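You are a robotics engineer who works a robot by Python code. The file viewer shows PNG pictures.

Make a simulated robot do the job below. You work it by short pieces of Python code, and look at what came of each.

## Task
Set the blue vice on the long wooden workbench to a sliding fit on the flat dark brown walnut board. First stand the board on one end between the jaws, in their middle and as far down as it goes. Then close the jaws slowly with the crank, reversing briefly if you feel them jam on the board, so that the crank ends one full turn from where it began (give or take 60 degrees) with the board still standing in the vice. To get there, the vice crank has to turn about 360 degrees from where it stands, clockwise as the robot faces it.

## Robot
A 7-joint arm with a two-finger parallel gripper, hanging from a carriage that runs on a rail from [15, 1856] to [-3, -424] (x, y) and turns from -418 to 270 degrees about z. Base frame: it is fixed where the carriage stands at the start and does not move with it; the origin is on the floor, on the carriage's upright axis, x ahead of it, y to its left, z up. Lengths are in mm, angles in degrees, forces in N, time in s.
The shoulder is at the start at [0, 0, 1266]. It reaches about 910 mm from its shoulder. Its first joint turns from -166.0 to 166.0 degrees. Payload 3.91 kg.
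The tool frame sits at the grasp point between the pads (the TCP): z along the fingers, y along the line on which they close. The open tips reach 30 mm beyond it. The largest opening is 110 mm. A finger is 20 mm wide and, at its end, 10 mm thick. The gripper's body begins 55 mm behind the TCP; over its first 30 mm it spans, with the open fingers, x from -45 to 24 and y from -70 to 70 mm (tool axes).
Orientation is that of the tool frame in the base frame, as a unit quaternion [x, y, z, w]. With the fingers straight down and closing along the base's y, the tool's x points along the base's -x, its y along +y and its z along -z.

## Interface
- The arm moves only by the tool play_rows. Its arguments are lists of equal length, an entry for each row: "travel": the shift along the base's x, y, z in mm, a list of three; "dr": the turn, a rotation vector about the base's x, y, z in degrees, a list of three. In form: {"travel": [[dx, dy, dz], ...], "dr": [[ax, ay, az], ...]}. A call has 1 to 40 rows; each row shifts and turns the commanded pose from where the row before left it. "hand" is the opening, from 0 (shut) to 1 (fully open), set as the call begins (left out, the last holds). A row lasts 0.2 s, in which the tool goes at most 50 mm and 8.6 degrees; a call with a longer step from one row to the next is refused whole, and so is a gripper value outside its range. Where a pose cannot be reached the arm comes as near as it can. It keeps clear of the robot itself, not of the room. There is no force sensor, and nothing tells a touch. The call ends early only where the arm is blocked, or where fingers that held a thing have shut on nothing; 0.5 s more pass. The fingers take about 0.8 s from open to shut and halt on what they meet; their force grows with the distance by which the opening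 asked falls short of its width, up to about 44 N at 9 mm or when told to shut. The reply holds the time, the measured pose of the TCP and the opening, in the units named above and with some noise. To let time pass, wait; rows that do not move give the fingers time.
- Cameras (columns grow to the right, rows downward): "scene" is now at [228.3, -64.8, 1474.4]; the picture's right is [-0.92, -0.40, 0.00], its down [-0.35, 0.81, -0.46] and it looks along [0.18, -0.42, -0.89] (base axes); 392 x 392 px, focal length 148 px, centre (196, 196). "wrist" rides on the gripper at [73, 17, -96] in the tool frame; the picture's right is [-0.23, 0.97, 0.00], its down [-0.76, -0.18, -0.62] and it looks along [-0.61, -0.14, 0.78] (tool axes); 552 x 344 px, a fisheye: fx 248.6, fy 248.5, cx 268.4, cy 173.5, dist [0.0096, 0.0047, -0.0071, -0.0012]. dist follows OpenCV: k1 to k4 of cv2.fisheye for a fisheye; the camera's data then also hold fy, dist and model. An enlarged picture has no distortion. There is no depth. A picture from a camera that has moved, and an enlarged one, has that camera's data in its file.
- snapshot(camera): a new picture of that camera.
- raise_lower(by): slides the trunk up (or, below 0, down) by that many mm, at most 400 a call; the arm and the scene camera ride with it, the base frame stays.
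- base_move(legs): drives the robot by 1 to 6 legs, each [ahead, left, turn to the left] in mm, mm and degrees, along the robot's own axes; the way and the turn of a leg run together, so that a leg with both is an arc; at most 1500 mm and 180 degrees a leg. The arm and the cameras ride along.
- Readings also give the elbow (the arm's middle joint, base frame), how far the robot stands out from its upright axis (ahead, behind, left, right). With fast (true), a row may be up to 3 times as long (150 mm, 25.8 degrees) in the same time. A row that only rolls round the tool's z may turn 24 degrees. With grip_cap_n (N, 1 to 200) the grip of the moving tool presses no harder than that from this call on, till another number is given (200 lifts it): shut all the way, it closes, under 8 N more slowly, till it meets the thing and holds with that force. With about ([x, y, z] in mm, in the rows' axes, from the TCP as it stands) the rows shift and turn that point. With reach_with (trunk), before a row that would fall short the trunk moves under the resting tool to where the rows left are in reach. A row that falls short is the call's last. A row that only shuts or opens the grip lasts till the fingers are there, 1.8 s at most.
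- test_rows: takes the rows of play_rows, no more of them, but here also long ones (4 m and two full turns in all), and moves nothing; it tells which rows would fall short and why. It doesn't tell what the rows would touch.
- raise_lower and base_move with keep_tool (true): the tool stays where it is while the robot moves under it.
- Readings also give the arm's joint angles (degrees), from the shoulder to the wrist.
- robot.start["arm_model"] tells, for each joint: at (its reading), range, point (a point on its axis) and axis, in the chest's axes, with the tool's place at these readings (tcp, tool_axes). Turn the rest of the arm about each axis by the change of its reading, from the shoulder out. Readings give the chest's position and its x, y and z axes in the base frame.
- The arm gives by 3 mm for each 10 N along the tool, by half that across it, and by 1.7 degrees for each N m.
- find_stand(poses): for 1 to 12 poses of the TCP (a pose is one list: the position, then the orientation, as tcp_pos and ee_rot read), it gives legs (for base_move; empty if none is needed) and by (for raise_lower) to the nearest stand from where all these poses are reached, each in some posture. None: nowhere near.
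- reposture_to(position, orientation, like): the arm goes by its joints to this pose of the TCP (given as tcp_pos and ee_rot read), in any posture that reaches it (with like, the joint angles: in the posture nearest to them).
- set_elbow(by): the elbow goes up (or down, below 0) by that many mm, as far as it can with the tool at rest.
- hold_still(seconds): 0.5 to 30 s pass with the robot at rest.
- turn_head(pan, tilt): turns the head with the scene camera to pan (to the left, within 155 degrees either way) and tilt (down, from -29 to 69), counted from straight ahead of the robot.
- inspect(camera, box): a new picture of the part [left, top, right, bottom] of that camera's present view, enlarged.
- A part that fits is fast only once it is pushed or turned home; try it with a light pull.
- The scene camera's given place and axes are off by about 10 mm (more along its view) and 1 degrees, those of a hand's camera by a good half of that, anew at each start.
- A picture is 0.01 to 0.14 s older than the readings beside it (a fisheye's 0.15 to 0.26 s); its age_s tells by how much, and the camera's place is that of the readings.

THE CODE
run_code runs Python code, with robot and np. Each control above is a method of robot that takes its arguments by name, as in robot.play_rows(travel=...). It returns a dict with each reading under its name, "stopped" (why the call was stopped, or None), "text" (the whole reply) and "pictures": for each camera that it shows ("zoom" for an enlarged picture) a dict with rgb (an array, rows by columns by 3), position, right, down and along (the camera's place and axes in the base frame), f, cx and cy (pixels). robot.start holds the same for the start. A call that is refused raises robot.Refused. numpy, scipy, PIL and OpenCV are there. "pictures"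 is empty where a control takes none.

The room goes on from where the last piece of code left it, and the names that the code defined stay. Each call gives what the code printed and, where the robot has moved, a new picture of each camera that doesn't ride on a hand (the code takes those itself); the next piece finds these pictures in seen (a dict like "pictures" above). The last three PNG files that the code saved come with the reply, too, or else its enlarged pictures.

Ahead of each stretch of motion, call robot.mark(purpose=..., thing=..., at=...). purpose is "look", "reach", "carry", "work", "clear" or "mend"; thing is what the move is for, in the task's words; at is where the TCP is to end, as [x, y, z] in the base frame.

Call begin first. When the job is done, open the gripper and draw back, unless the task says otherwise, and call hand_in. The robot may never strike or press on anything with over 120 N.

Request:
begin()

```text
The code runs in /workdir/runs/start0.
time_s: 0.0
tcp_pos: [-41.4, -440.8, 1209.9]
ee_rot: [0.0, 1.0, 0.0, 0.0]
grip_width: 109.9
joint angles: [45.6, 87.2, 64.3, 108.9, -95.9, -115.2, -155.1]
elbow: [224.9, -279.1, 1263.1]
trunk travel left (down, up): [-188.0, 392.0]
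robot x, y, heading: [-1.7, 3.5, 0.1]
stands out: [317.0, 141.0, 100.0, 512.0]
chest position: [-0.9, -0.5, 1266.6]
chest axes: [[1.0, 0.0, 0.0], [0.0, 1.0, 0.0], [0.0, 0.0, 1.0]]
head pan, tilt: [-66.4, 62.5]
at 0 s; pictures: scene
```

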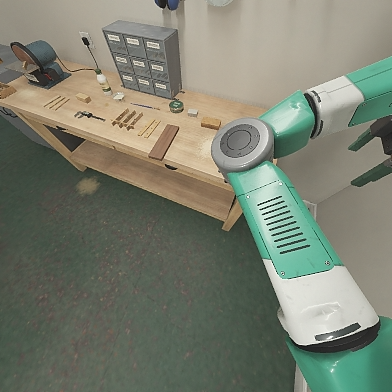

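```python
import json
s=robot.start
for k,v in s.items():
    if k=='pictures':
        for c,p in v.items():
            print(c,{kk:(vv if kk!='rgb' else vv.shape) for kk,vv in p.items()})
    else: print(k,v)
from PIL import Image
def save(p,name,scale=1):
    im=Image.fromarray(np.asarray(p['rgb']).astype(np.uint8))
    if scale!=1: im=im.resize((int(im.width*scale),int(im.height*scale)),Image.LANCZOS)
    im.save(name)
r=robot.snapshot(camera='wrist'); print(r['text']); w0=r['pictures']['wrist']; save(w0,'w0.png',2)
print({kk:(vv if kk!='rgb' else vv.shape) for kk,vv in w0.items()})
r=robot.inspect(camera='scene',box=[110,70,270,230]); z0=r['pictures']['zoom']; save(z0,'z0.png')
print({kk:(vv if kk!='rgb' else vv.shape) for kk,vv in z0.items()})
```

```text
stopped None
text time_s: 0.0
tcp_pos: [-41.4, -440.8, 1209.9]
ee_rot: [0.0, 1.0, 0.0, 0.0]
grip_width: 109.9
joint angles: [45.6, 87.2, 64.3, 108.9, -95.9, -115.2, -155.1]
elbow: [224.9, -279.1, 1263.1]
trunk travel left (down, up): [-188.0, 392.0]
robot x, y, heading: [-1.7, 3.5, 0.1]
stands out: [317.0, 141.0, 100.0, 512.0]
chest position: [-0.9, -0.5, 1266.6]
chest axes: [[1.0, 0.0, 0.0], [0.0, 1.0, 0.0], [0.0, 0.0, 1.0]]
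head pan, tilt: [-66.4, 62.5]
time_s 0.0
tcp_pos [-41.4, -440.8, 1209.9]
ee_rot [0.0, 1.0, 0.0, 0.0]
grip_width 109.9
joint angles [45.6, 87.2, 64.3, 108.9, -95.9, -115.2, -155.1]
elbow [224.9, -279.1, 1263.1]
trunk travel left (down, up) [-188.0, 392.0]
robot x, y, heading [-1.7, 3.5, 0.1]
stands out [317.0, 141.0, 100.0, 512.0]
chest position [-0.9, -0.5, 1266.6]
chest axes [[1.0, 0.0, 0.0], [0.0, 1.0, 0.0], [0.0, 0.0, 1.0]]
head pan, tilt [-66.4, 62.5]
scene {'position': array([ 228.3,  -64.8, 1474.4]), 'right': array([-0.9165, -0.4001,  0.    ]), 'down': array([-0.3549,  0.8128, -0.4619]), 'along': array([ 0.1848, -0.4233, -0.8869]), 'f': 148.4, 'cx': 196.0, 'cy': 196.0, 'age_s': 0.041, 'rgb': (392, 392, 3)}
wrist {'position': array([-112.6, -425.8, 1304.2]), 'right': array([ 0.2287,  0.9735, -0.0014]), 'down': array([ 0.7611, -0.1779,  0.6238]), 'along': array([ 0.607 , -0.1437, -0.7816]), 'f': 248.6, 'cx': 268.4, 'cy': 173.5, 'fy': 248.5, 'dist': array([ 0.0096,  0.0047, -0.0071, -0.0012]), 'model': 'fisheye', 'age_s': 0.167, 'rgb': (344, 552, 3)}
arm_model {'at': [45.61, 87.15, 64.35, 108.87, -95.89, -115.17, -155.15], 'range': [[-164.0, 164.0], [-66.0, 124.0], [-147.0, 147.0], [2.0, 147.0], [-164.0, 164.0], [-115.0, 115.0], [-172.0, 172.0]], 'point': [[0.0, 0.0, 102.8], [0.0, 0.0, 0.0], [74.5, -76.1, -5.3], [224.8, -278.0, -1.4], [151.5, -353.1, 48.9], [-40.8, -442.2, 148.5], [-40.8, -442.2, 78.5]], 'axis': [[0.0, 0.0, -1.0], [-0.7146, -0.6995, 0.0], [0.6987, -0.7137, -0.0497], [-0.3407, -0.2708, -0.9003], [-0.8213, -0.3805, 0.4252], [-0.4203, 0.9074, 0.0], [0.0, 0.0, -1.0]], 'slides': [False, False, False, False, False, False, False], 'tcp': [-40.8, -442.2, -56.5], 'tool_axes': [[-1.0, 0.0, 0.0], [0.0, 1.0, 0.0], [0.0, 0.0, -1.0]]}
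taken
{'position': array([-112.6, -425.8, 1304.2]), 'right': array([ 0.2287,  0.9735, -0.0014]), 'down': array([ 0.7611, -0.1779,  0.6238]), 'along': array([ 0.607 , -0.1437, -0.7816]), 'f': 248.6, 'cx': 268.4, 'cy': 173.5, 'fy': 248.5, 'dist': array([ 0.0096,  0.0047, -0.0071, -0.0012]), 'model': 'fisheye', 'age_s': 0.167, 'rgb': (344, 552, 3)}
{'position': array([ 228.3,  -64.8, 1474.4]), 'right': array([-0.9165, -0.4001,  0.    ]), 'down': array([-0.3549,  0.8128, -0.4619]), 'along': array([ 0.1848, -0.4233, -0.8869]), 'f': 363.6, 'cx': 210.7, 'cy': 308.7, 'age_s': 0.041, 'rgb': (392, 392, 3)}
at 0 s; pictures: w0.png, z0.png
```

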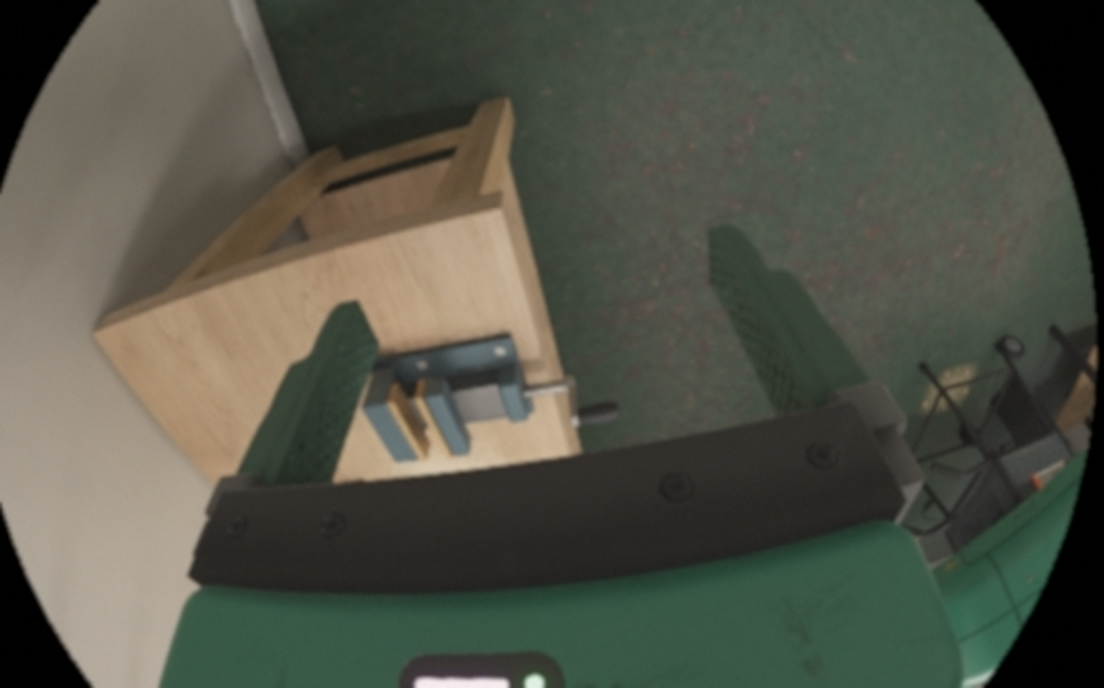

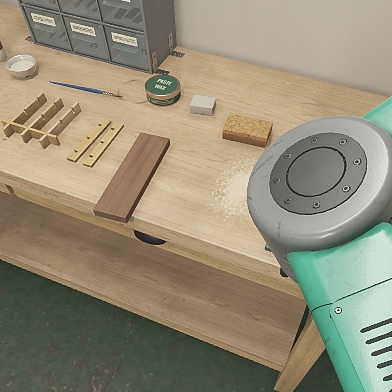

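```python
import cv2
from scipy.spatial.transform import Rotation as Rot
def ray(p,u,v):
    if p.get('model')=='fisheye':
        K=np.array([[p['f'],0,p['cx']],[0,p['fy'],p['cy']],[0,0,1]])
        xd=(u-p['cx'])/p['f']; yd=(v-p['cy'])/p['fy']; td=np.hypot(xd,yd); k=p['dist']; t=td
        for i in range(20): t=td/(1+k[0]*t**2+k[1]*t**4+k[2]*t**6+k[3]*t**8)
        d=np.array([np.sin(t)*xd/td,np.sin(t)*yd/td,np.cos(t)])
    else:
        d=np.array([(u-p['cx'])/p['f'],(v-p['cy'])/p.get('fy',p['f']),1.0])
    d=d[0]*p['right']+d[1]*p['down']+d[2]*p['along']
    return np.array(p['position'],float),d/np.linalg.norm(d)
def onz(p,u,v,z):
    o,d=ray(p,u,v); return o+d*(z-o[2])/d[2]
def onpl(p,u,v,ax,val):
    o,d=ray(p,u,v); return o+d*(val-o[ax])/d[ax]
def proj(p,X):
    X=np.array(X,float)-p['position']; x,y,z=X@p['right'],X@p['down'],X@p['along']
    if p.get('model')=='fisheye':
        r=np.hypot(x,y); t=np.arctan2(r,z); k=p['dist']; td=t*(1+k[0]*t**2+k[1]*t**4+k[2]*t**6+k[3]*t**8)
        return np.array([p['cx']+p['f']*td*x/r,p['cy']+p['fy']*td*y/r])
    return np.array([p['cx']+p['f']*x/z,p['cy']+p.get('fy',p['f'])*y/z])
def tri(obs):
    A=np.zeros((3,3));b=np.zeros(3);R=[]
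    for p,u,v in obs:
        o,d=ray(p,u,v);M=np.eye(3)-np.outer(d,d);A+=M;b+=M@o;R.append((o,M))
    X=np.linalg.solve(A,b); return X,[round(float(np.linalg.norm(M@(X-o))),1) for o,M in R]
def info(p): print({kk:(vv if kk!='rgb' else vv.shape) for kk,vv in p.items()})
def zoom(cam,box,name=None,scale=2):
    p=robot.inspect(camera=cam,box=box)['pictures']['zoom']
    if name: save(p,name,scale)
    return p
np.set_printoptions(precision=2,suppress=True)
zv0=zoom('wrist',[170,150,320,245],'zv0.png'); info(zv0)
zb0=zoom('scene',[132,110,198,176],'zb0.png',2.5); info(zb0)
sc0=robot.start['pictures']['scene']; save(sc0,'sc0.png',3)
```

```text
{'position': array([-112.6, -425.8, 1304.2]), 'right': array([ 0.23,  0.97, -0.  ]), 'down': array([ 0.76, -0.18,  0.62]), 'along': array([ 0.61, -0.14, -0.78]), 'f': 854.5, 'cx': 366.8, 'cy': 185.1, 'age_s': 0.167, 'rgb': (552, 552, 3)}
{'position': array([ 228.3,  -64.8, 1474.4]), 'right': array([-0.92, -0.4 ,  0.  ]), 'down': array([-0.35,  0.81, -0.46]), 'along': array([ 0.18, -0.42, -0.89]), 'f': 881.6, 'cx': 380.1, 'cy': 510.8, 'age_s': 0.041, 'rgb': (392, 392, 3)}
at 0 s; pictures: zv0.png, zb0.png, sc0.png
```

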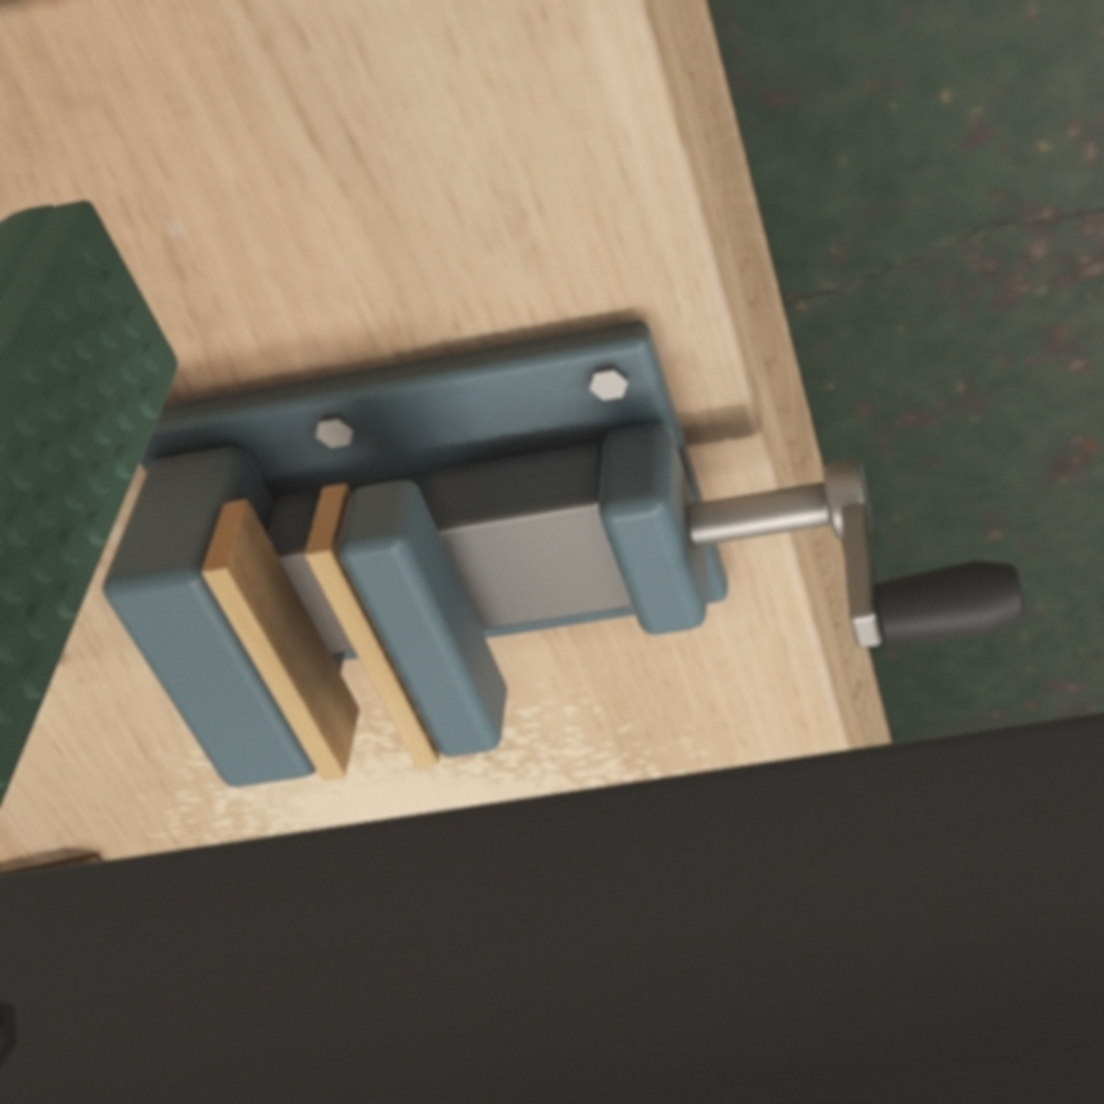

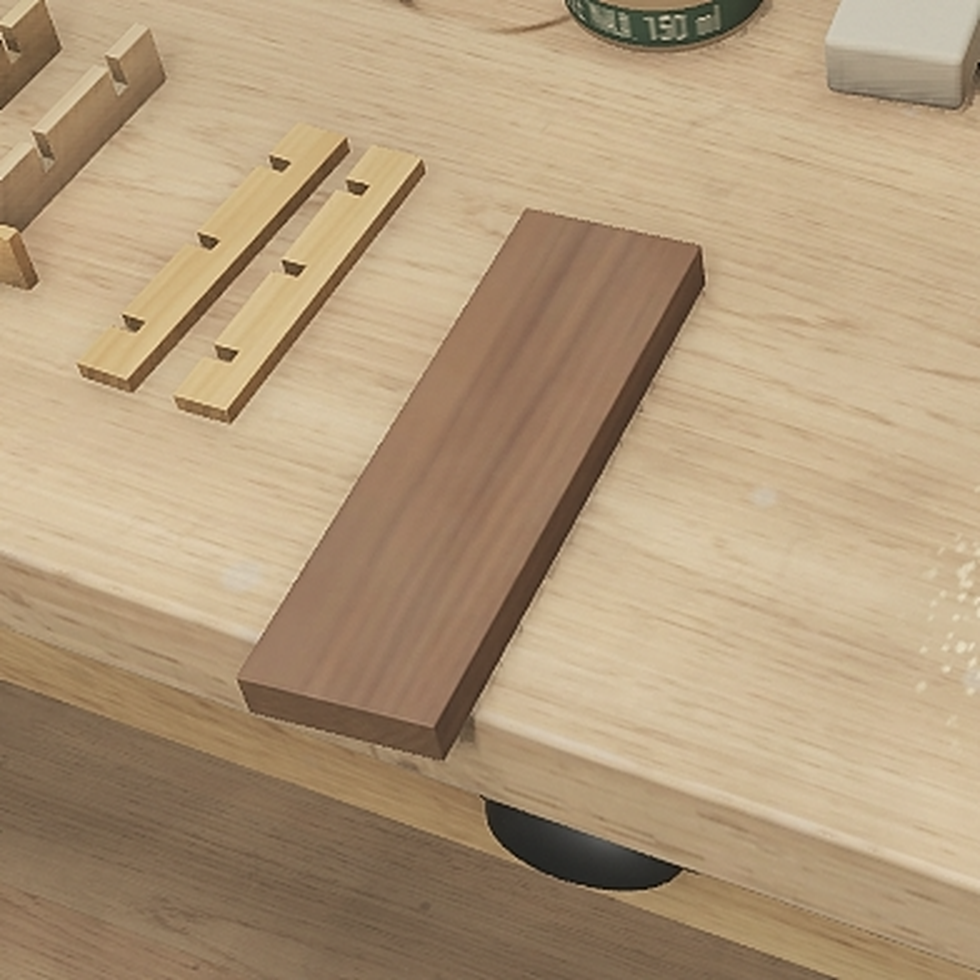

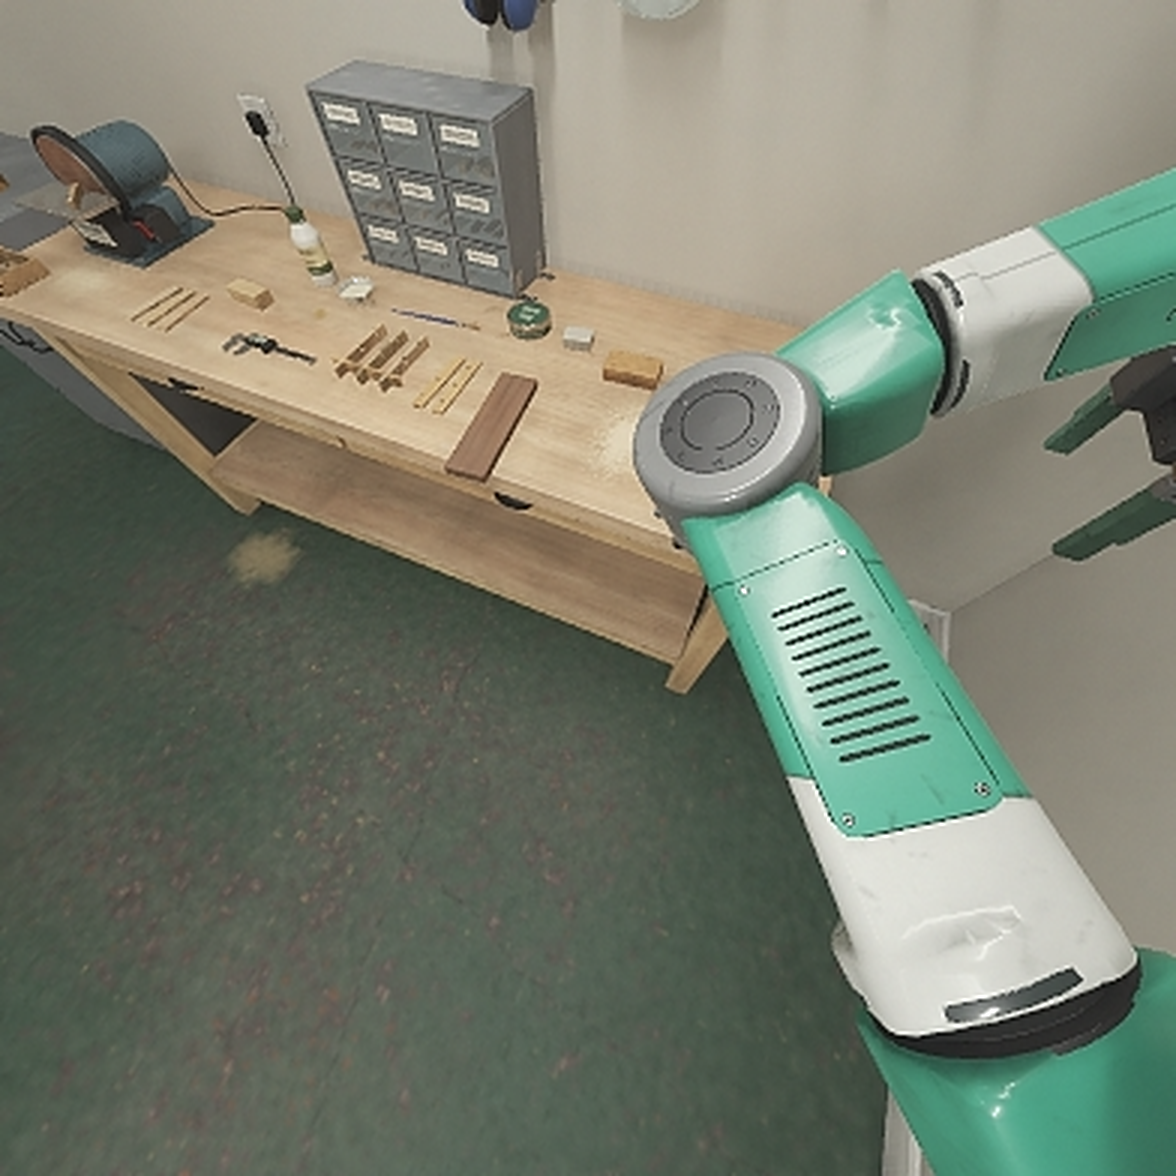

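```python
print('foot',onz(sc0,682/3,694/3,0),onz(w0,510/2,100/2,0))
for z in [700,750,800,850,900]:
    print(z,'front scene',onz(zb0,0/2.5,555/2.5,z),onz(zb0,979/2.5,898/2.5,z),'wrist',onz(w0,500/2,206/2,z),onz(zv0,848/2,745/2,z))
    print('   back scene',onz(sc0,560/3,270/3,z),onz(sc0,790/3,328/3,z),'wrist',onz(w0,95/2,332/2,z),onz(w0,210/2,480/2,z))
zc0=zoom('scene',[185,95,251,161],'zc0.png',2.5)
zd0=zoom('scene',[190,145,256,211],'zd0.png',2.5)
ze0=zoom('wrist',[130,200,230,260],'ze0.png',2)
```

```text
foot [  90.44 -529.59    0.  ] [  98.97 -547.63    0.  ]
700 front scene [ 961.24 -609.14  700.  ] [ 452.59 -609.81  700.  ] wrist [ 117.81 -529.83  700.  ] [ 626.83 -535.93  700.  ]
   back scene [  917.85 -1425.57   700.  ] [  198.46 -1419.39   700.  ] wrist [  110.25 -1416.64   700.  ] [  586.66 -1436.32   700.  ]
750 front scene [ 913.92 -574.    750.  ] [ 438.11 -574.62  750.  ] wrist [  98.75 -521.22  750.  ] [ 565.64 -526.82  750.  ]
   back scene [  873.32 -1337.71   750.  ] [  200.39 -1331.93   750.  ] wrist [   91.81 -1334.64   750.  ] [  528.79 -1352.7    750.  ]
800 front scene [ 866.6  -538.85  800.  ] [ 423.63 -539.43  800.  ] wrist [  79.68 -512.61  800.  ] [ 504.45 -517.7   800.  ]
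   back scene [  828.8  -1249.85   800.  ] [  202.32 -1244.47   800.  ] wrist [   73.37 -1252.65   800.  ] [  470.93 -1269.07   800.  ]
850 front scene [ 819.27 -503.7   850.  ] [ 409.15 -504.24  850.  ] wrist [  60.61 -504.    850.  ] [ 443.26 -508.59  850.  ]
   back scene [  784.28 -1161.99   850.  ] [  204.24 -1157.     850.  ] wrist [   54.93 -1170.65   850.  ] [  413.06 -1185.45   850.  ]
900 front scene [ 771.95 -468.56  900.  ] [ 394.67 -469.06  900.  ] wrist [  41.54 -495.39  900.  ] [ 382.07 -499.48  900.  ]
   back scene [  739.76 -1074.13   900.  ] [  206.17 -1069.54   900.  ] wrist [   36.49 -1088.65   900.  ] [  355.19 -1101.82   900.  ]
at 0 s; pictures: zc0.png, zd0.png, ze0.png
```

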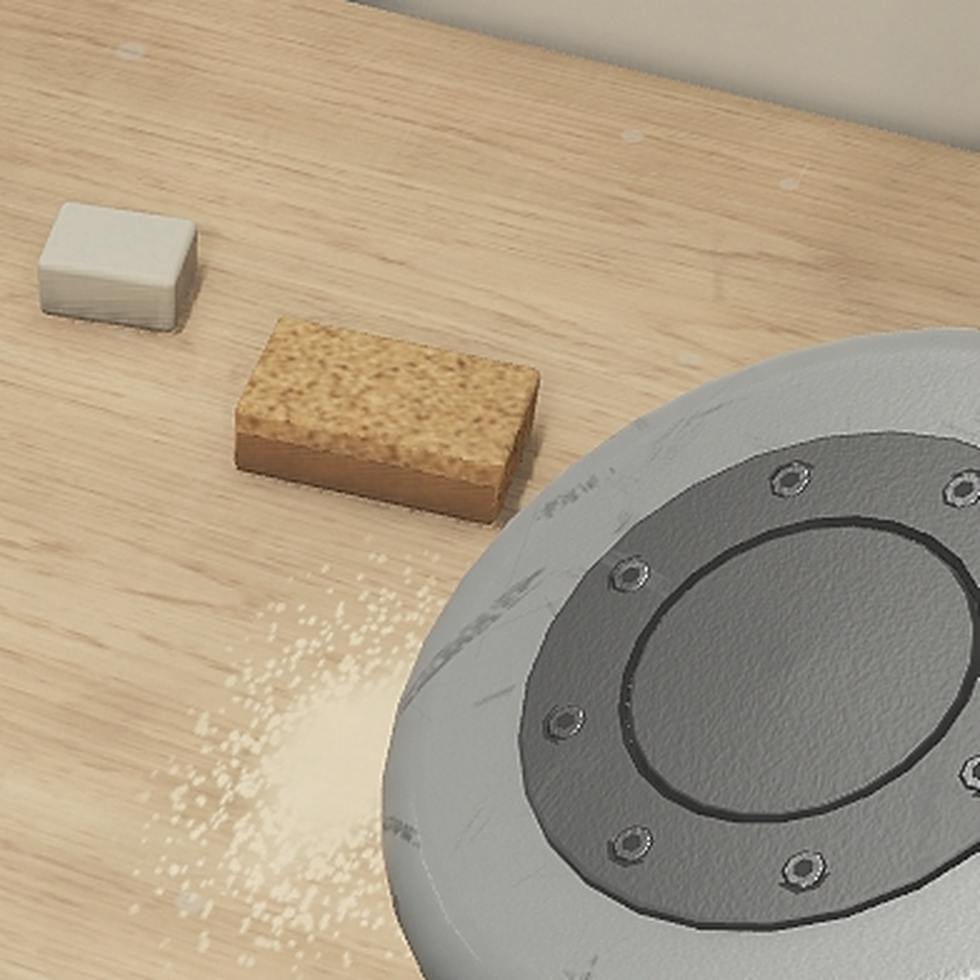

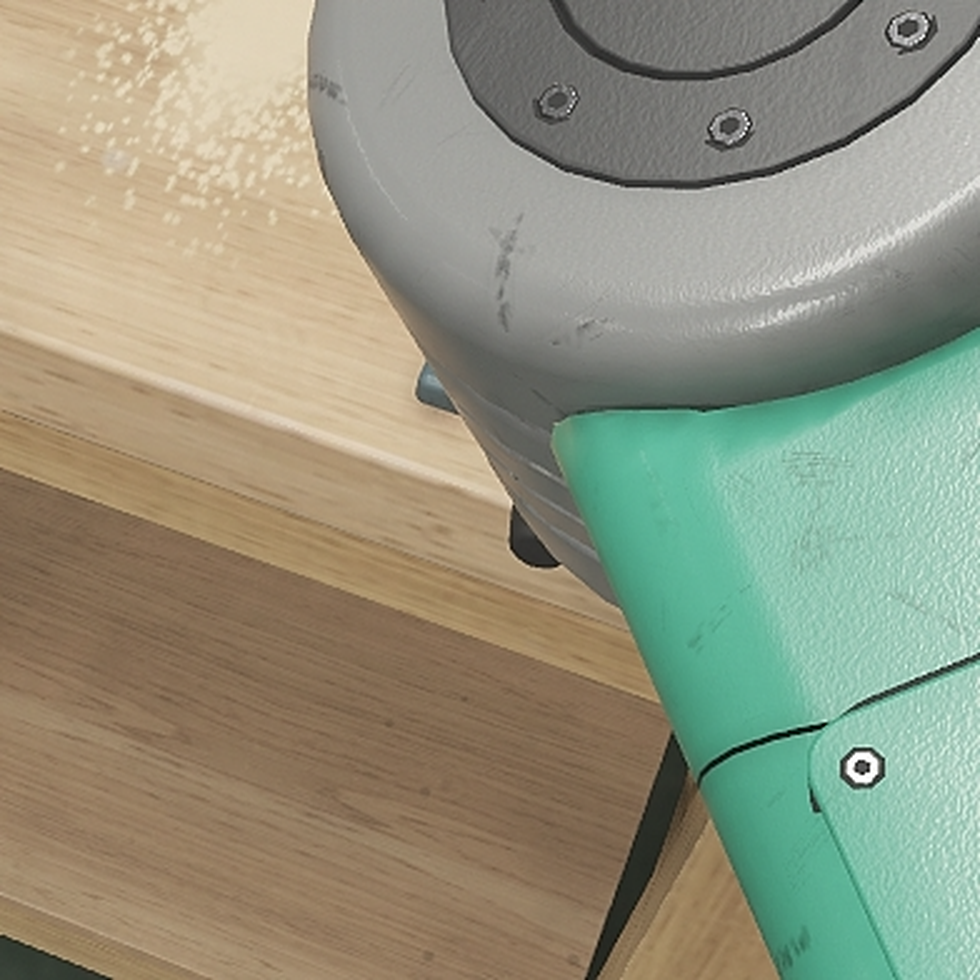

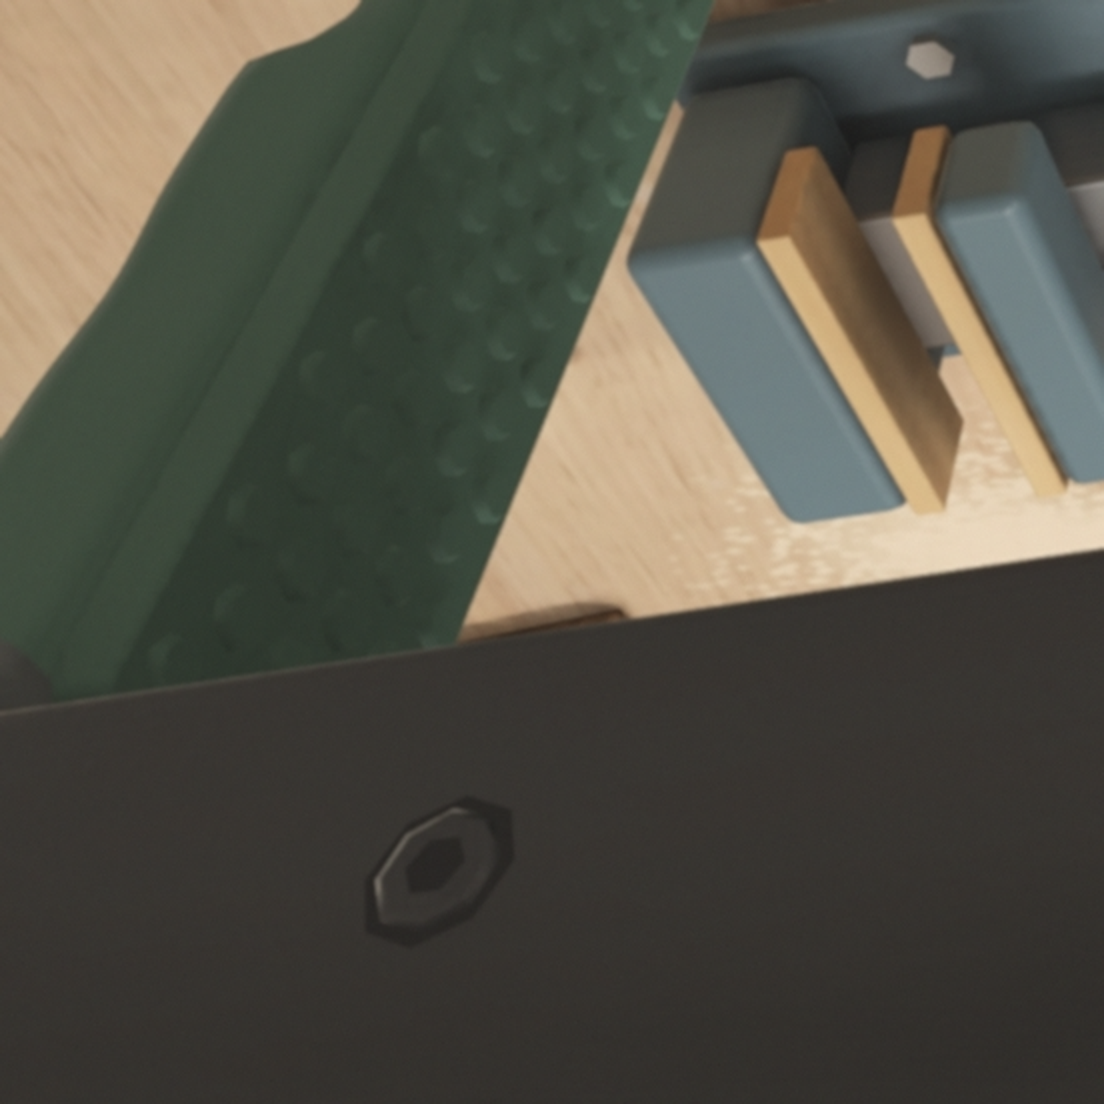

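```python
print('cork corner',tri([(zc0,495/2.5,523/2.5),(ze0,618/2,609/2)]))
print('vice base corner',tri([(zd0,417/2.5,400/2.5),(zv0,726/2,596/2)]))
print('knob end',tri([(zd0,537/2.5,545/2.5),(zv0,1020/2,588/2)]))
H=848
for t in [18,20,22]:
    P=[onz(zb0,u/2.5,v/2.5,H+t) for u,v in [(238,680),(436,727),(700,245),(526,209)]]
    print(t,P,[np.linalg.norm(P[i]-P[(i+1)%4]).round(1) for i in range(4)])
print([onz(zb0,u/2.5,v/2.5,H) for u,v in [(248,711),(443,759),(705,280)]])
def V(u,v,z): return onz(zv0,u/2,v/2,z)
print('base',V(642,322,H),V(726,596,H+5), 'bolts',V(608,384,H+15),V(334,432,H+15))
for z in [920,940,960]:
    print(z,'fixed liner',V(226,568,z),V(344,777,z),'moving',V(306,551,z),V(417,766,z))
for z in [880,890,900]:
    print(z,'slide',V(443,530,z),V(598,503,z),V(487,628,z),V(630,607,z), 'screw',V(695,525,z),V(828,503,z))
```

```text
cork corner (array([ 411.31, -820.11,  869.57]), [4.7, 4.7])
vice base corner (array([ 309.55, -523.82,  879.13]), [7.4, 7.4])
knob end (array([ 249.86, -425.19,  958.29]), [3.1, 3.1])
18 [array([ 689.21, -475.44,  866.  ]), array([ 612.44, -484.87,  866.  ]), array([ 641.12, -752.89,  866.  ]), array([ 717.53, -743.92,  866.  ])] [np.float64(77.3), np.float64(269.5), np.float64(76.9), np.float64(270.0)]
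20 [array([ 687.69, -474.09,  868.  ]), array([ 611.18, -483.49,  868.  ]), array([ 639.77, -750.62,  868.  ]), array([ 715.92, -741.68,  868.  ])] [np.float64(77.1), np.float64(268.7), np.float64(76.7), np.float64(269.1)]
22 [array([ 686.18, -472.74,  870.  ]), array([ 609.92, -482.11,  870.  ]), array([ 638.41, -748.36,  870.  ]), array([ 714.31, -739.45,  870.  ])] [np.float64(76.8), np.float64(267.8), np.float64(76.4), np.float64(268.2)]
[array([ 691.37, -476.17,  848.  ]), array([ 613.91, -485.1 ,  848.  ]), array([ 641.61, -754.49,  848.  ])]
base [ 214.67 -534.76  848.  ] [ 343.35 -536.5   853.  ] bolts [ 226.25 -548.92  863.  ] [ 225.28 -645.47  863.  ]
920 fixed liner [ 227.26 -671.52  920.  ] [ 334.28 -673.5   920.  ] moving [ 225.96 -643.93  920.  ] [ 334.36 -646.14  920.  ]
940 fixed liner [ 209.57 -658.73  940.  ] [ 311.02 -660.61  940.  ] moving [ 208.34 -632.58  940.  ] [ 311.09 -634.67  940.  ]
960 fixed liner [ 191.88 -645.93  960.  ] [ 287.75 -647.71  960.  ] moving [ 190.72 -621.22  960.  ] [ 287.82 -623.2   960.  ]
880 slide [ 262.46 -616.99  880.  ] [ 262.4  -561.66  880.  ] [ 312.53 -617.75  880.  ] [ 313.74 -564.56  880.  ] screw [ 279.84 -532.16  880.  ] [ 280.11 -485.83  880.  ]
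890 slide [ 253.62 -612.48  890.  ] [ 253.56 -558.46  890.  ] [ 302.51 -613.23  890.  ] [ 303.69 -561.29  890.  ] screw [ 270.59 -529.66  890.  ] [ 270.85 -484.41  890.  ]
900 slide [ 244.78 -607.97  900.  ] [ 244.72 -555.25  900.  ] [ 292.49 -608.7   900.  ] [ 293.64 -558.02  900.  ] screw [ 261.33 -527.15  900.  ] [ 261.59 -483.    900.  ]
at 0 s; pictures: none, as the robot has not moved
```

```python
AM=robot.start['arm_model']; q0=np.array(AM['at']); RNG=np.array(AM['range'])
def fk(q,full=False):
    R=np.eye(3); t=np.zeros(3); pts=[]
    for i in range(7):
        a=np.array(AM['axis'][i]); a/=np.linalg.norm(a); p=np.array(AM['point'][i])
        pts.append(R@p+t)
        Ri=Rot.from_rotvec(a*np.radians(q[i]-q0[i])).as_matrix()
        t=R@(p-Ri@p)+t; R=R@Ri
    P=R@np.array(AM['tcp'])+t; Rt=R@np.array(AM['tool_axes']).T
    return (P,Rt,pts) if full else (P,Rt)
from scipy.optimize import least_squares
def ik(P,R,qi,chest,w=0.02):
    def f(q):
        p,r=fk(q); return np.r_[p+chest-P,300*Rot.from_matrix(r@R.T).as_rotvec(),w*(q-qi)]
    s=least_squares(f,np.clip(qi,RNG[:,0]+.01,RNG[:,1]-.01),bounds=(RNG[:,0],RNG[:,1]))
    return s.x,np.linalg.norm(s.fun[:6])
Rdown=np.diag([-1.,1,-1])
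def RX(a): return Rot.from_euler('x',a,degrees=True).as_matrix()
def RY(a): return Rot.from_euler('y',a,degrees=True).as_matrix()
def RZ(a): return Rot.from_euler('z',a,degrees=True).as_matrix()
Rpick=RZ(6)@RX(-90)@Rdown
def sim(q,chest,P1,R1,n=12,show=True):
    P0,R0=fk(q); P0=P0+chest; rv=Rot.from_matrix(R1@R0.T).as_rotvec()
    for i in range(1,n+1):
        q,e=ik(P0+(np.array(P1)-P0)*i/n,Rot.from_rotvec(rv*i/n).as_matrix()@R0,q,chest)
        if show and (i%3==0): print('  ',q.round(0),round(e,1),'elbow',(fk(q,True)[2][3]+chest).round(0))
    return q
print(robot.find_stand(poses=[[648,-470,868]+list(Rot.from_matrix(Rpick).as_quat())])['text'])
print(robot.find_stand(poses=[[648,-470,868]+list(Rot.from_matrix(Rpick).as_quat()),[255,-635,1240,0,1,0,0],[255,-635,1170,0,1,0,0]])['text'])
for ch in [np.array([0,-220,1100.])]:
    q=sim(q0,ch,[640,-400,868],Rpick); q=sim(q,ch,[648,-470,868],Rpick,3)
    ch2=ch+[0,0,250]
    q=sim(q,ch2,[255,-635,1250],Rdown); q=sim(q,ch2,[255,-635,1170],Rdown,3)
    q=sim(q,ch2,[255,-380,960],RX(-90)@Rdown)
print('wall corner',onz(sc0,950/3,612/3,80),onz(sc0,890/3,1170/3,80))
```

```text
legs: None
by: None
legs: None
by: None
   [   9.   73.   64.  135.  -77. -106. -136.] 0.0 elbow [ 335. -308. 1012.]
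   [-28.  51.  69. 136. -67. -86. -94.] 0.0 elbow [ 267. -115.  887.]
   [-39.  38.  62. 109. -84. -69. -49.] 0.0 elbow [203. -97. 832.]
   [ -19.   48.   40.   52. -118.  -73.   -3.] 0.0 elbow [ 276. -148.  884.]
   [ -11.   50.   39.   48. -119.  -67.   -1.] 0.0 elbow [ 291. -185.  895.]
   [-25.  47.  56.  88. -89. -63. -41.] 0.0 elbow [ 263. -133. 1124.]
   [-22.  57.  64. 106. -74. -77. -73.] 0.0 elbow [ 298. -134. 1172.]
   [ -8.  72.  67. 111. -76. -95. -96.] 0.0 elbow [ 344. -204. 1255.]
   [  11.   84.   69.  102.  -89. -112. -112.] 0.0 elbow [ 341. -324. 1329.]
   [   9.   78.   76.  105.  -81. -106. -111.] 0.0 elbow [ 339. -312. 1284.]
   [ -15.   63.   83.  128.  -65.  -89. -106.] 0.0 elbow [ 318. -171. 1195.]
   [-50.  53. 105. 137. -56. -63. -86.] 0.0 elbow [ 205.  -30. 1127.]
   [-79.  54. 128. 130. -87. -34. -37.] 0.0 elbow [  81.   43. 1122.]
   [-106.   40.  137.  109. -124.  -58.   13.] 0.0 elbow [ -33.  -12. 1061.]
wall corner [ -658.   -1142.66    80.  ] [-614.34  279.28   80.  ]
at 0 s; pictures: scene
```

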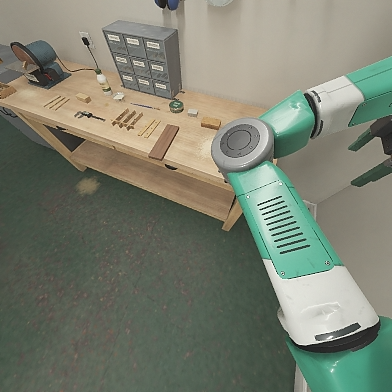

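```python
def Q(R): return [float(x) for x in Rot.from_matrix(R).as_quat()]
P0=np.array(robot.start['tcp_pos'])
def test_to(P,R,P0=P0,R0=Rdown):
    return robot.test_rows(travel=[[float(x) for x in np.array(P)-P0]],dr=[[float(x) for x in np.degrees(Rot.from_matrix(R@R0.T).as_rotvec())]])['text']
print(test_to([648,-470+250,868+166],Rpick))
print(test_to([660,-470+250,868+180],Rpick))
for nm,P,R in [('x600',[600,-470,868],Rpick),('x630',[630,-470,868],Rpick),('x550',[550,-470,868],Rpick),('yaw20',[648,-470,868],RZ(14)@Rpick),('yaw35',[648,-470,868],RZ(29)@Rpick),('top',[660,-612,890],RZ(96)@Rdown),('top45',[652,-510,890],RZ(6)@RX(-45)@RZ(90)@Rdown),('ins',[255,-635,1170],Rdown),('crank',[255,-450,960],RX(-90)@Rdown)]:
    print(nm,robot.find_stand(poses=[P+Q(R)])['text'].replace('\n',' '))
```

```text
every row is in reach
every row is in reach
x600 legs: [[-1.3, -158.0, 0.0]] by: -100.0
x630 legs: None by: None
x550 legs: [[-1.3, -158.0, 0.0]] by: -100.0
yaw20 legs: [[-1.9, -229.9, 0.0]] by: -100.0
yaw35 legs: [[-1.9, -229.9, 0.0]] by: -100.0
top legs: None by: None
top45 legs: [[-2.5, -308.0, 0.0]] by: -100.0
ins legs: [[-1.2, -150.0, 0.0]] by: 0.0
crank legs: [] by: 0.0
at 0 s; pictures: scene
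```

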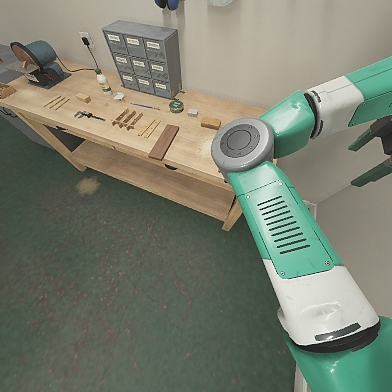

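```python
robot.mark(purpose='reach',thing='walnut board',at=[-41,-681,1210])
r=robot.base_move(legs=[[-1.9,-240,0]]); print(r['text']); last=r
w1=robot.snapshot(camera='wrist')['pictures']['wrist']; info(w1)
sc1=robot.snapshot(camera='scene')['pictures']['scene']; info(sc1)
def zat(cam,p,X,half,name=None,scale=2):
    u,v=proj(p,X); h,w=p['rgb'].shape[:2]
    u=min(max(u,half),w-half); v=min(max(v,half),h-half)
    return zoom(cam,[int(u-half),int(v-half),int(u+half),int(v+half)],name,scale)
zv1=zat('wrist',w1,[255,-570,915],80,'zv1.png')
zb1=zat('scene',sc1,[660,-612,860],40,'zb1.png',2.5)
```

```text
time_s: 1.9
tcp_pos: [-42.3, -679.2, 1209.5]
ee_rot: [0.001, 1.0, 0.0, 0.0]
grip_width: 109.9
joint angles: [45.6, 87.1, 64.4, 108.9, -95.9, -115.2, -155.2]
elbow: [224.0, -514.9, 1264.8]
trunk travel left (down, up): [-188.0, 392.0]
robot x, y, heading: [-0.4, -237.8, -0.3]
stands out: [317.0, 141.0, 100.0, 512.0]
chest position: [-1.8, -237.6, 1265.3]
chest axes: [[1.0, -0.0014, 0.0001], [0.0014, 1.0, 0.0], [-0.0001, 0.0, 1.0]]
head pan, tilt: [-66.4, 62.5]
{'position': array([-114.9, -662.9, 1305.3]), 'right': array([0.23, 0.97, 0.  ]), 'down': array([ 0.76, -0.18,  0.62]), 'along': array([ 0.61, -0.14, -0.78]), 'f': 248.6, 'cx': 268.4, 'cy': 173.5, 'fy': 248.5, 'dist': array([ 0.01,  0.  , -0.01, -0.  ]), 'model': 'fisheye', 'age_s': 0.162, 'rgb': (344, 552, 3)}
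{'position': array([ 226.5, -302.8, 1474.4]), 'right': array([-0.92, -0.4 , -0.  ]), 'down': array([-0.35,  0.81, -0.46]), 'along': array([ 0.18, -0.42, -0.89]), 'f': 148.4, 'cx': 196.0, 'cy': 196.0, 'age_s': 0.037, 'rgb': (392, 392, 3)}
at 2 s; pictures: scene, zv1.png, zb1.png
```

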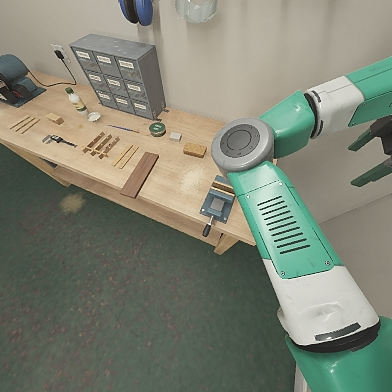

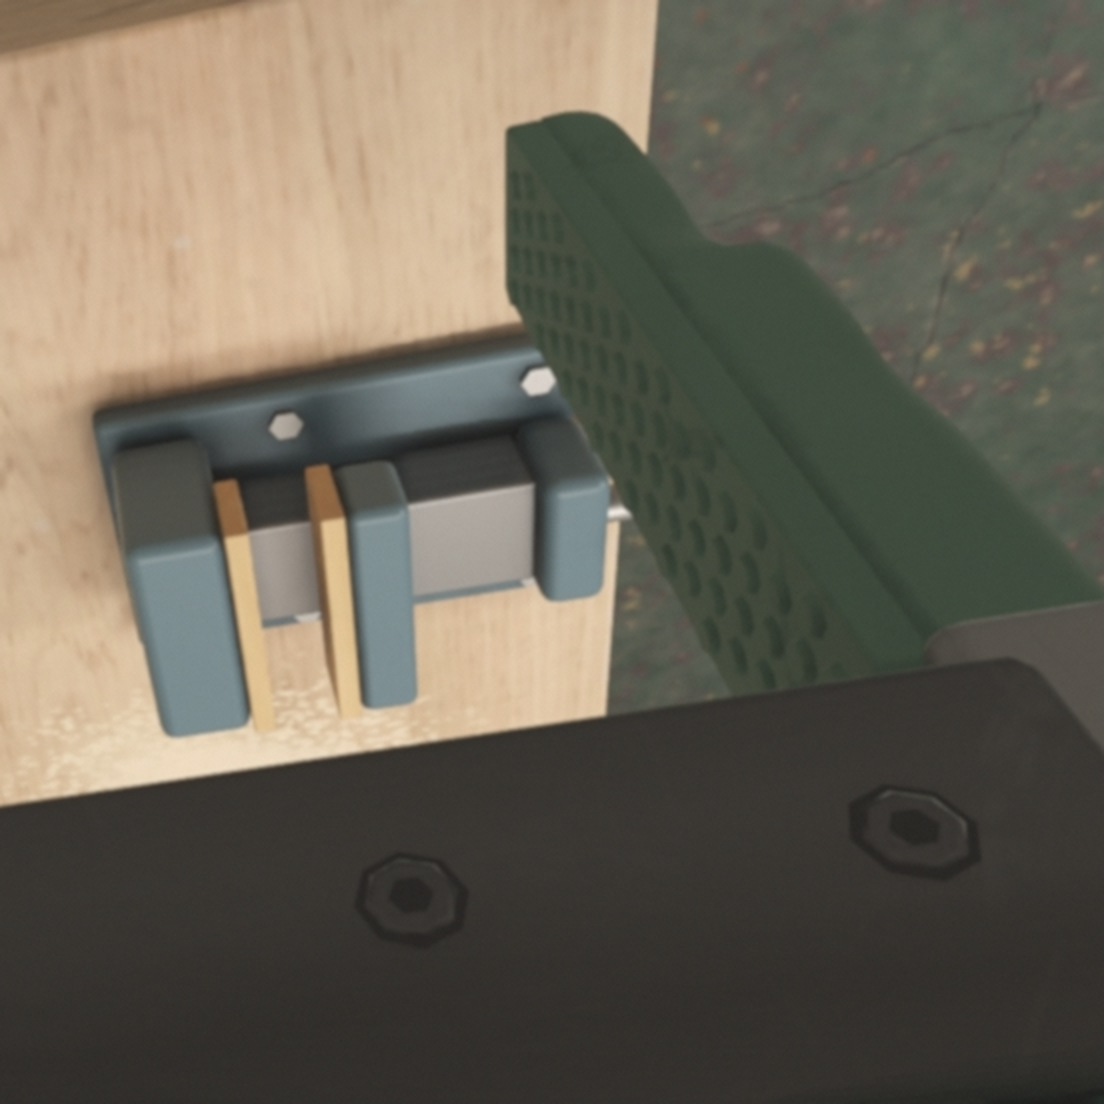

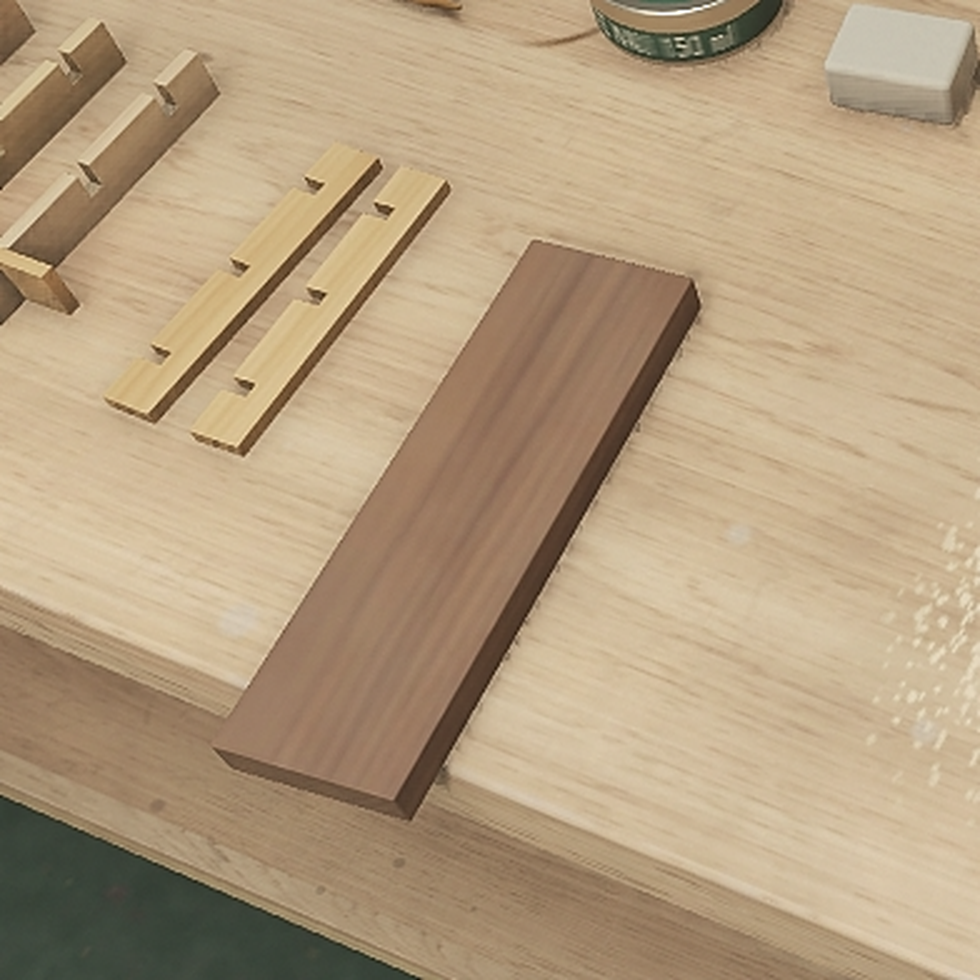

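```python
b0=[(238,680),(436,727),(700,245),(526,209),(248,711),(443,759),(705,280)]
b1=[(212,750),(397,799),(693,278),(532,240),(227,770),(409,820),(700,306)]
B=[]
for a,b in zip(b0,b1):
    X,e=tri([(zb0,a[0]/2.5,a[1]/2.5),(zb1,b[0]/2.5,b[1]/2.5)]); B.append(X); print(X,e)
for nm,a,b in [('bolt1',(608,384),(538,381)),('bolt2',(334,432),(286,425)),('fix near',(226,568),(247,535)),('fix far',(344,777),(274,730)),('mov near',(306,551),(320,520)),('mov far',(417,766),(341,718))]:
    print(nm,tri([(zv0,a[0]/2,a[1]/2),(zv1,b[0]/2,b[1]/2)]))
zs1=zat('scene',sc1,[255,-540,915],36,'zs1.png',2.5)
```

```text
[ 667.9  -457.07  892.69] [0.9, 0.9]
[ 596.06 -467.78  890.28] [0.9, 0.9]
[ 626.01 -728.98  886.63] [0.9, 0.9]
[ 699.13 -718.94  888.04] [0.5, 0.5]
[ 668.35 -456.18  878.06] [0.6, 0.6]
[ 596.15 -466.4   875.49] [0.7, 0.7]
[ 623.51 -725.34  874.06] [0.8, 0.8]
bolt1 (array([ 202.59, -540.13,  894.96]), [0.7, 0.7])
bolt2 (array([ 200.58, -629.11,  896.22]), [0.6, 0.6])
fix near (array([ 199.44, -651.06,  952.43]), [0.6, 0.6])
fix far (array([ 297.54, -652.85,  952.65]), [0.8, 0.8])
mov near (array([ 199.8 , -626.73,  950.8 ]), [0.7, 0.7])
mov far (array([ 297.57, -627.85,  952.28]), [0.5, 0.5])
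at 2 s; pictures: zs1.png
```

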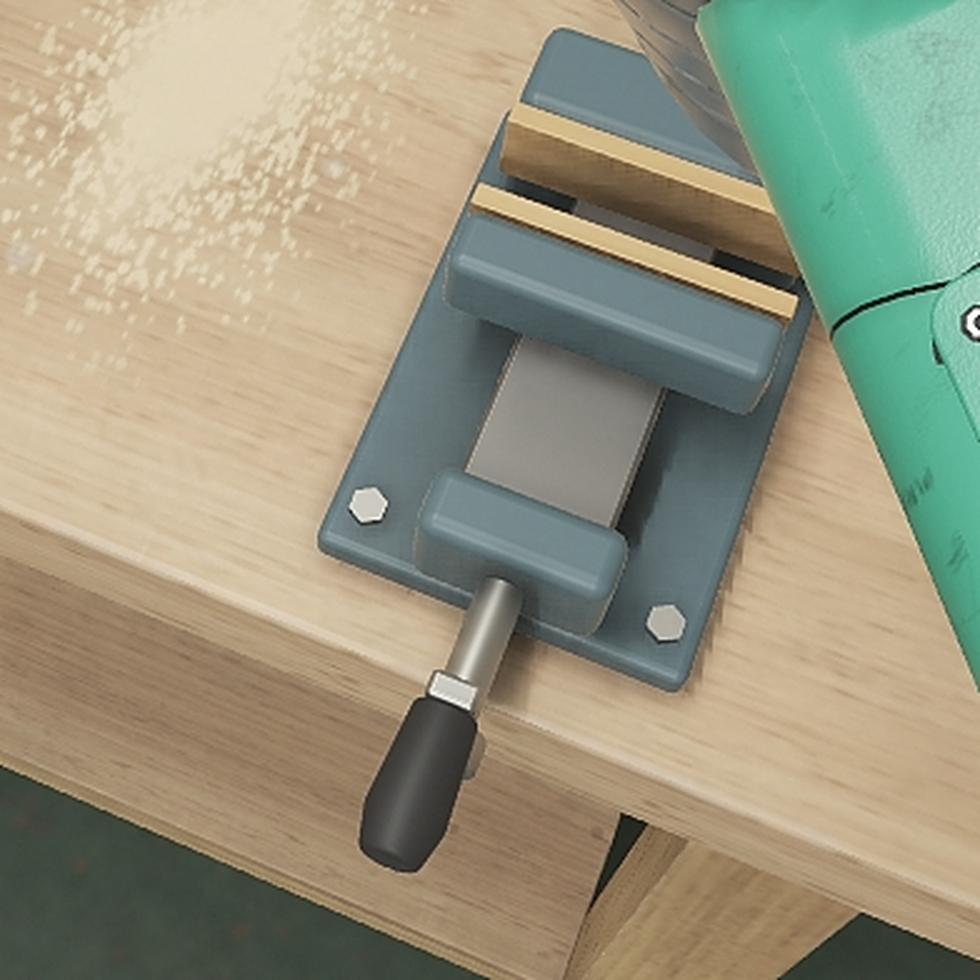

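```python
def pose(r): return np.array(r['tcp_pos'],float),Rot.from_quat(r['ee_rot']).as_matrix()
def rows_from(Ps,Rs):
    tr=[[float(x) for x in Ps[i+1]-Ps[i]] for i in range(len(Ps)-1)]
    dr=[[float(x) for x in np.degrees(Rot.from_matrix(Rs[i+1]@Rs[i].T).as_rotvec())] for i in range(len(Ps)-1)]
    return tr,dr
def ease(n):
    v=np.minimum(1,np.minimum(np.arange(1,n+1),np.arange(n,0,-1))/2.5); return np.r_[0,np.cumsum(v)/v.sum()]
def bez(C,s):
    C=[np.array(c,float) for c in C]
    while len(C)>1: C=[C[i]*(1-s)+C[i+1]*s for i in range(len(C)-1)]
    return C[0]
def path(C,R0,R1,vmax=45,wmax=8,Rf=None):
    rv=Rot.from_matrix(R1@R0.T).as_rotvec()
    if Rf is None: Rf=lambda s:Rot.from_rotvec(rv*s).as_matrix()@R0
    for n in range(1,41):
        S=ease(n); Ps=[bez(C,s) for s in S]; Rs=[Rf(s) for s in S]
        tr,dr=rows_from(Ps,Rs)
        if np.linalg.norm(tr,axis=1).max()<=vmax and np.linalg.norm(dr,axis=1).max()<=wmax: break
    return tr,dr
Pc,Rc=pose(last)
Rpick=RZ(6.6)@RX(-90)@Rdown
tr,dr=path([Pc,[300,-580,1160],[623,-385,1044]],Rdown,Rpick)
print(len(tr),robot.test_rows(travel=tr,dr=dr)['text'])
robot.mark(purpose='reach',thing='walnut board',at=[623,-385,884])
last=robot.play_rows(travel=tr,dr=dr,hand=0.45); print(last['text'])
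w2=robot.snapshot(camera='wrist')['pictures']['wrist']; save(w2,'w2.png',2)
```

```text
19 every row is in reach
time_s: 6.2
tcp_pos: [622.9, -389.3, 1042.5]
ee_rot: [-0.04, 0.707, -0.705, 0.04]
grip_width: 49.8
joint angles: [-28.8, 48.0, 49.8, 60.1, -123.0, -70.6, -5.0]
elbow: [257.3, -128.0, 1045.1]
joints allow a turn about the tool's z of: [180.0, -180.0]
trunk travel left (down, up): [-188.0, 392.0]
robot x, y, heading: [-4.4, -238.6, -0.3]
stands out: [663.0, 100.0, 186.0, 180.0]
chest position: [-2.3, -238.6, 1265.4]
chest axes: [[1.0, -0.0014, -0.0001], [0.0014, 1.0, 0.0], [0.0001, 0.0, 1.0]]
head pan, tilt: [-66.4, 62.5]
at 6 s; pictures: scene, w2.png
```

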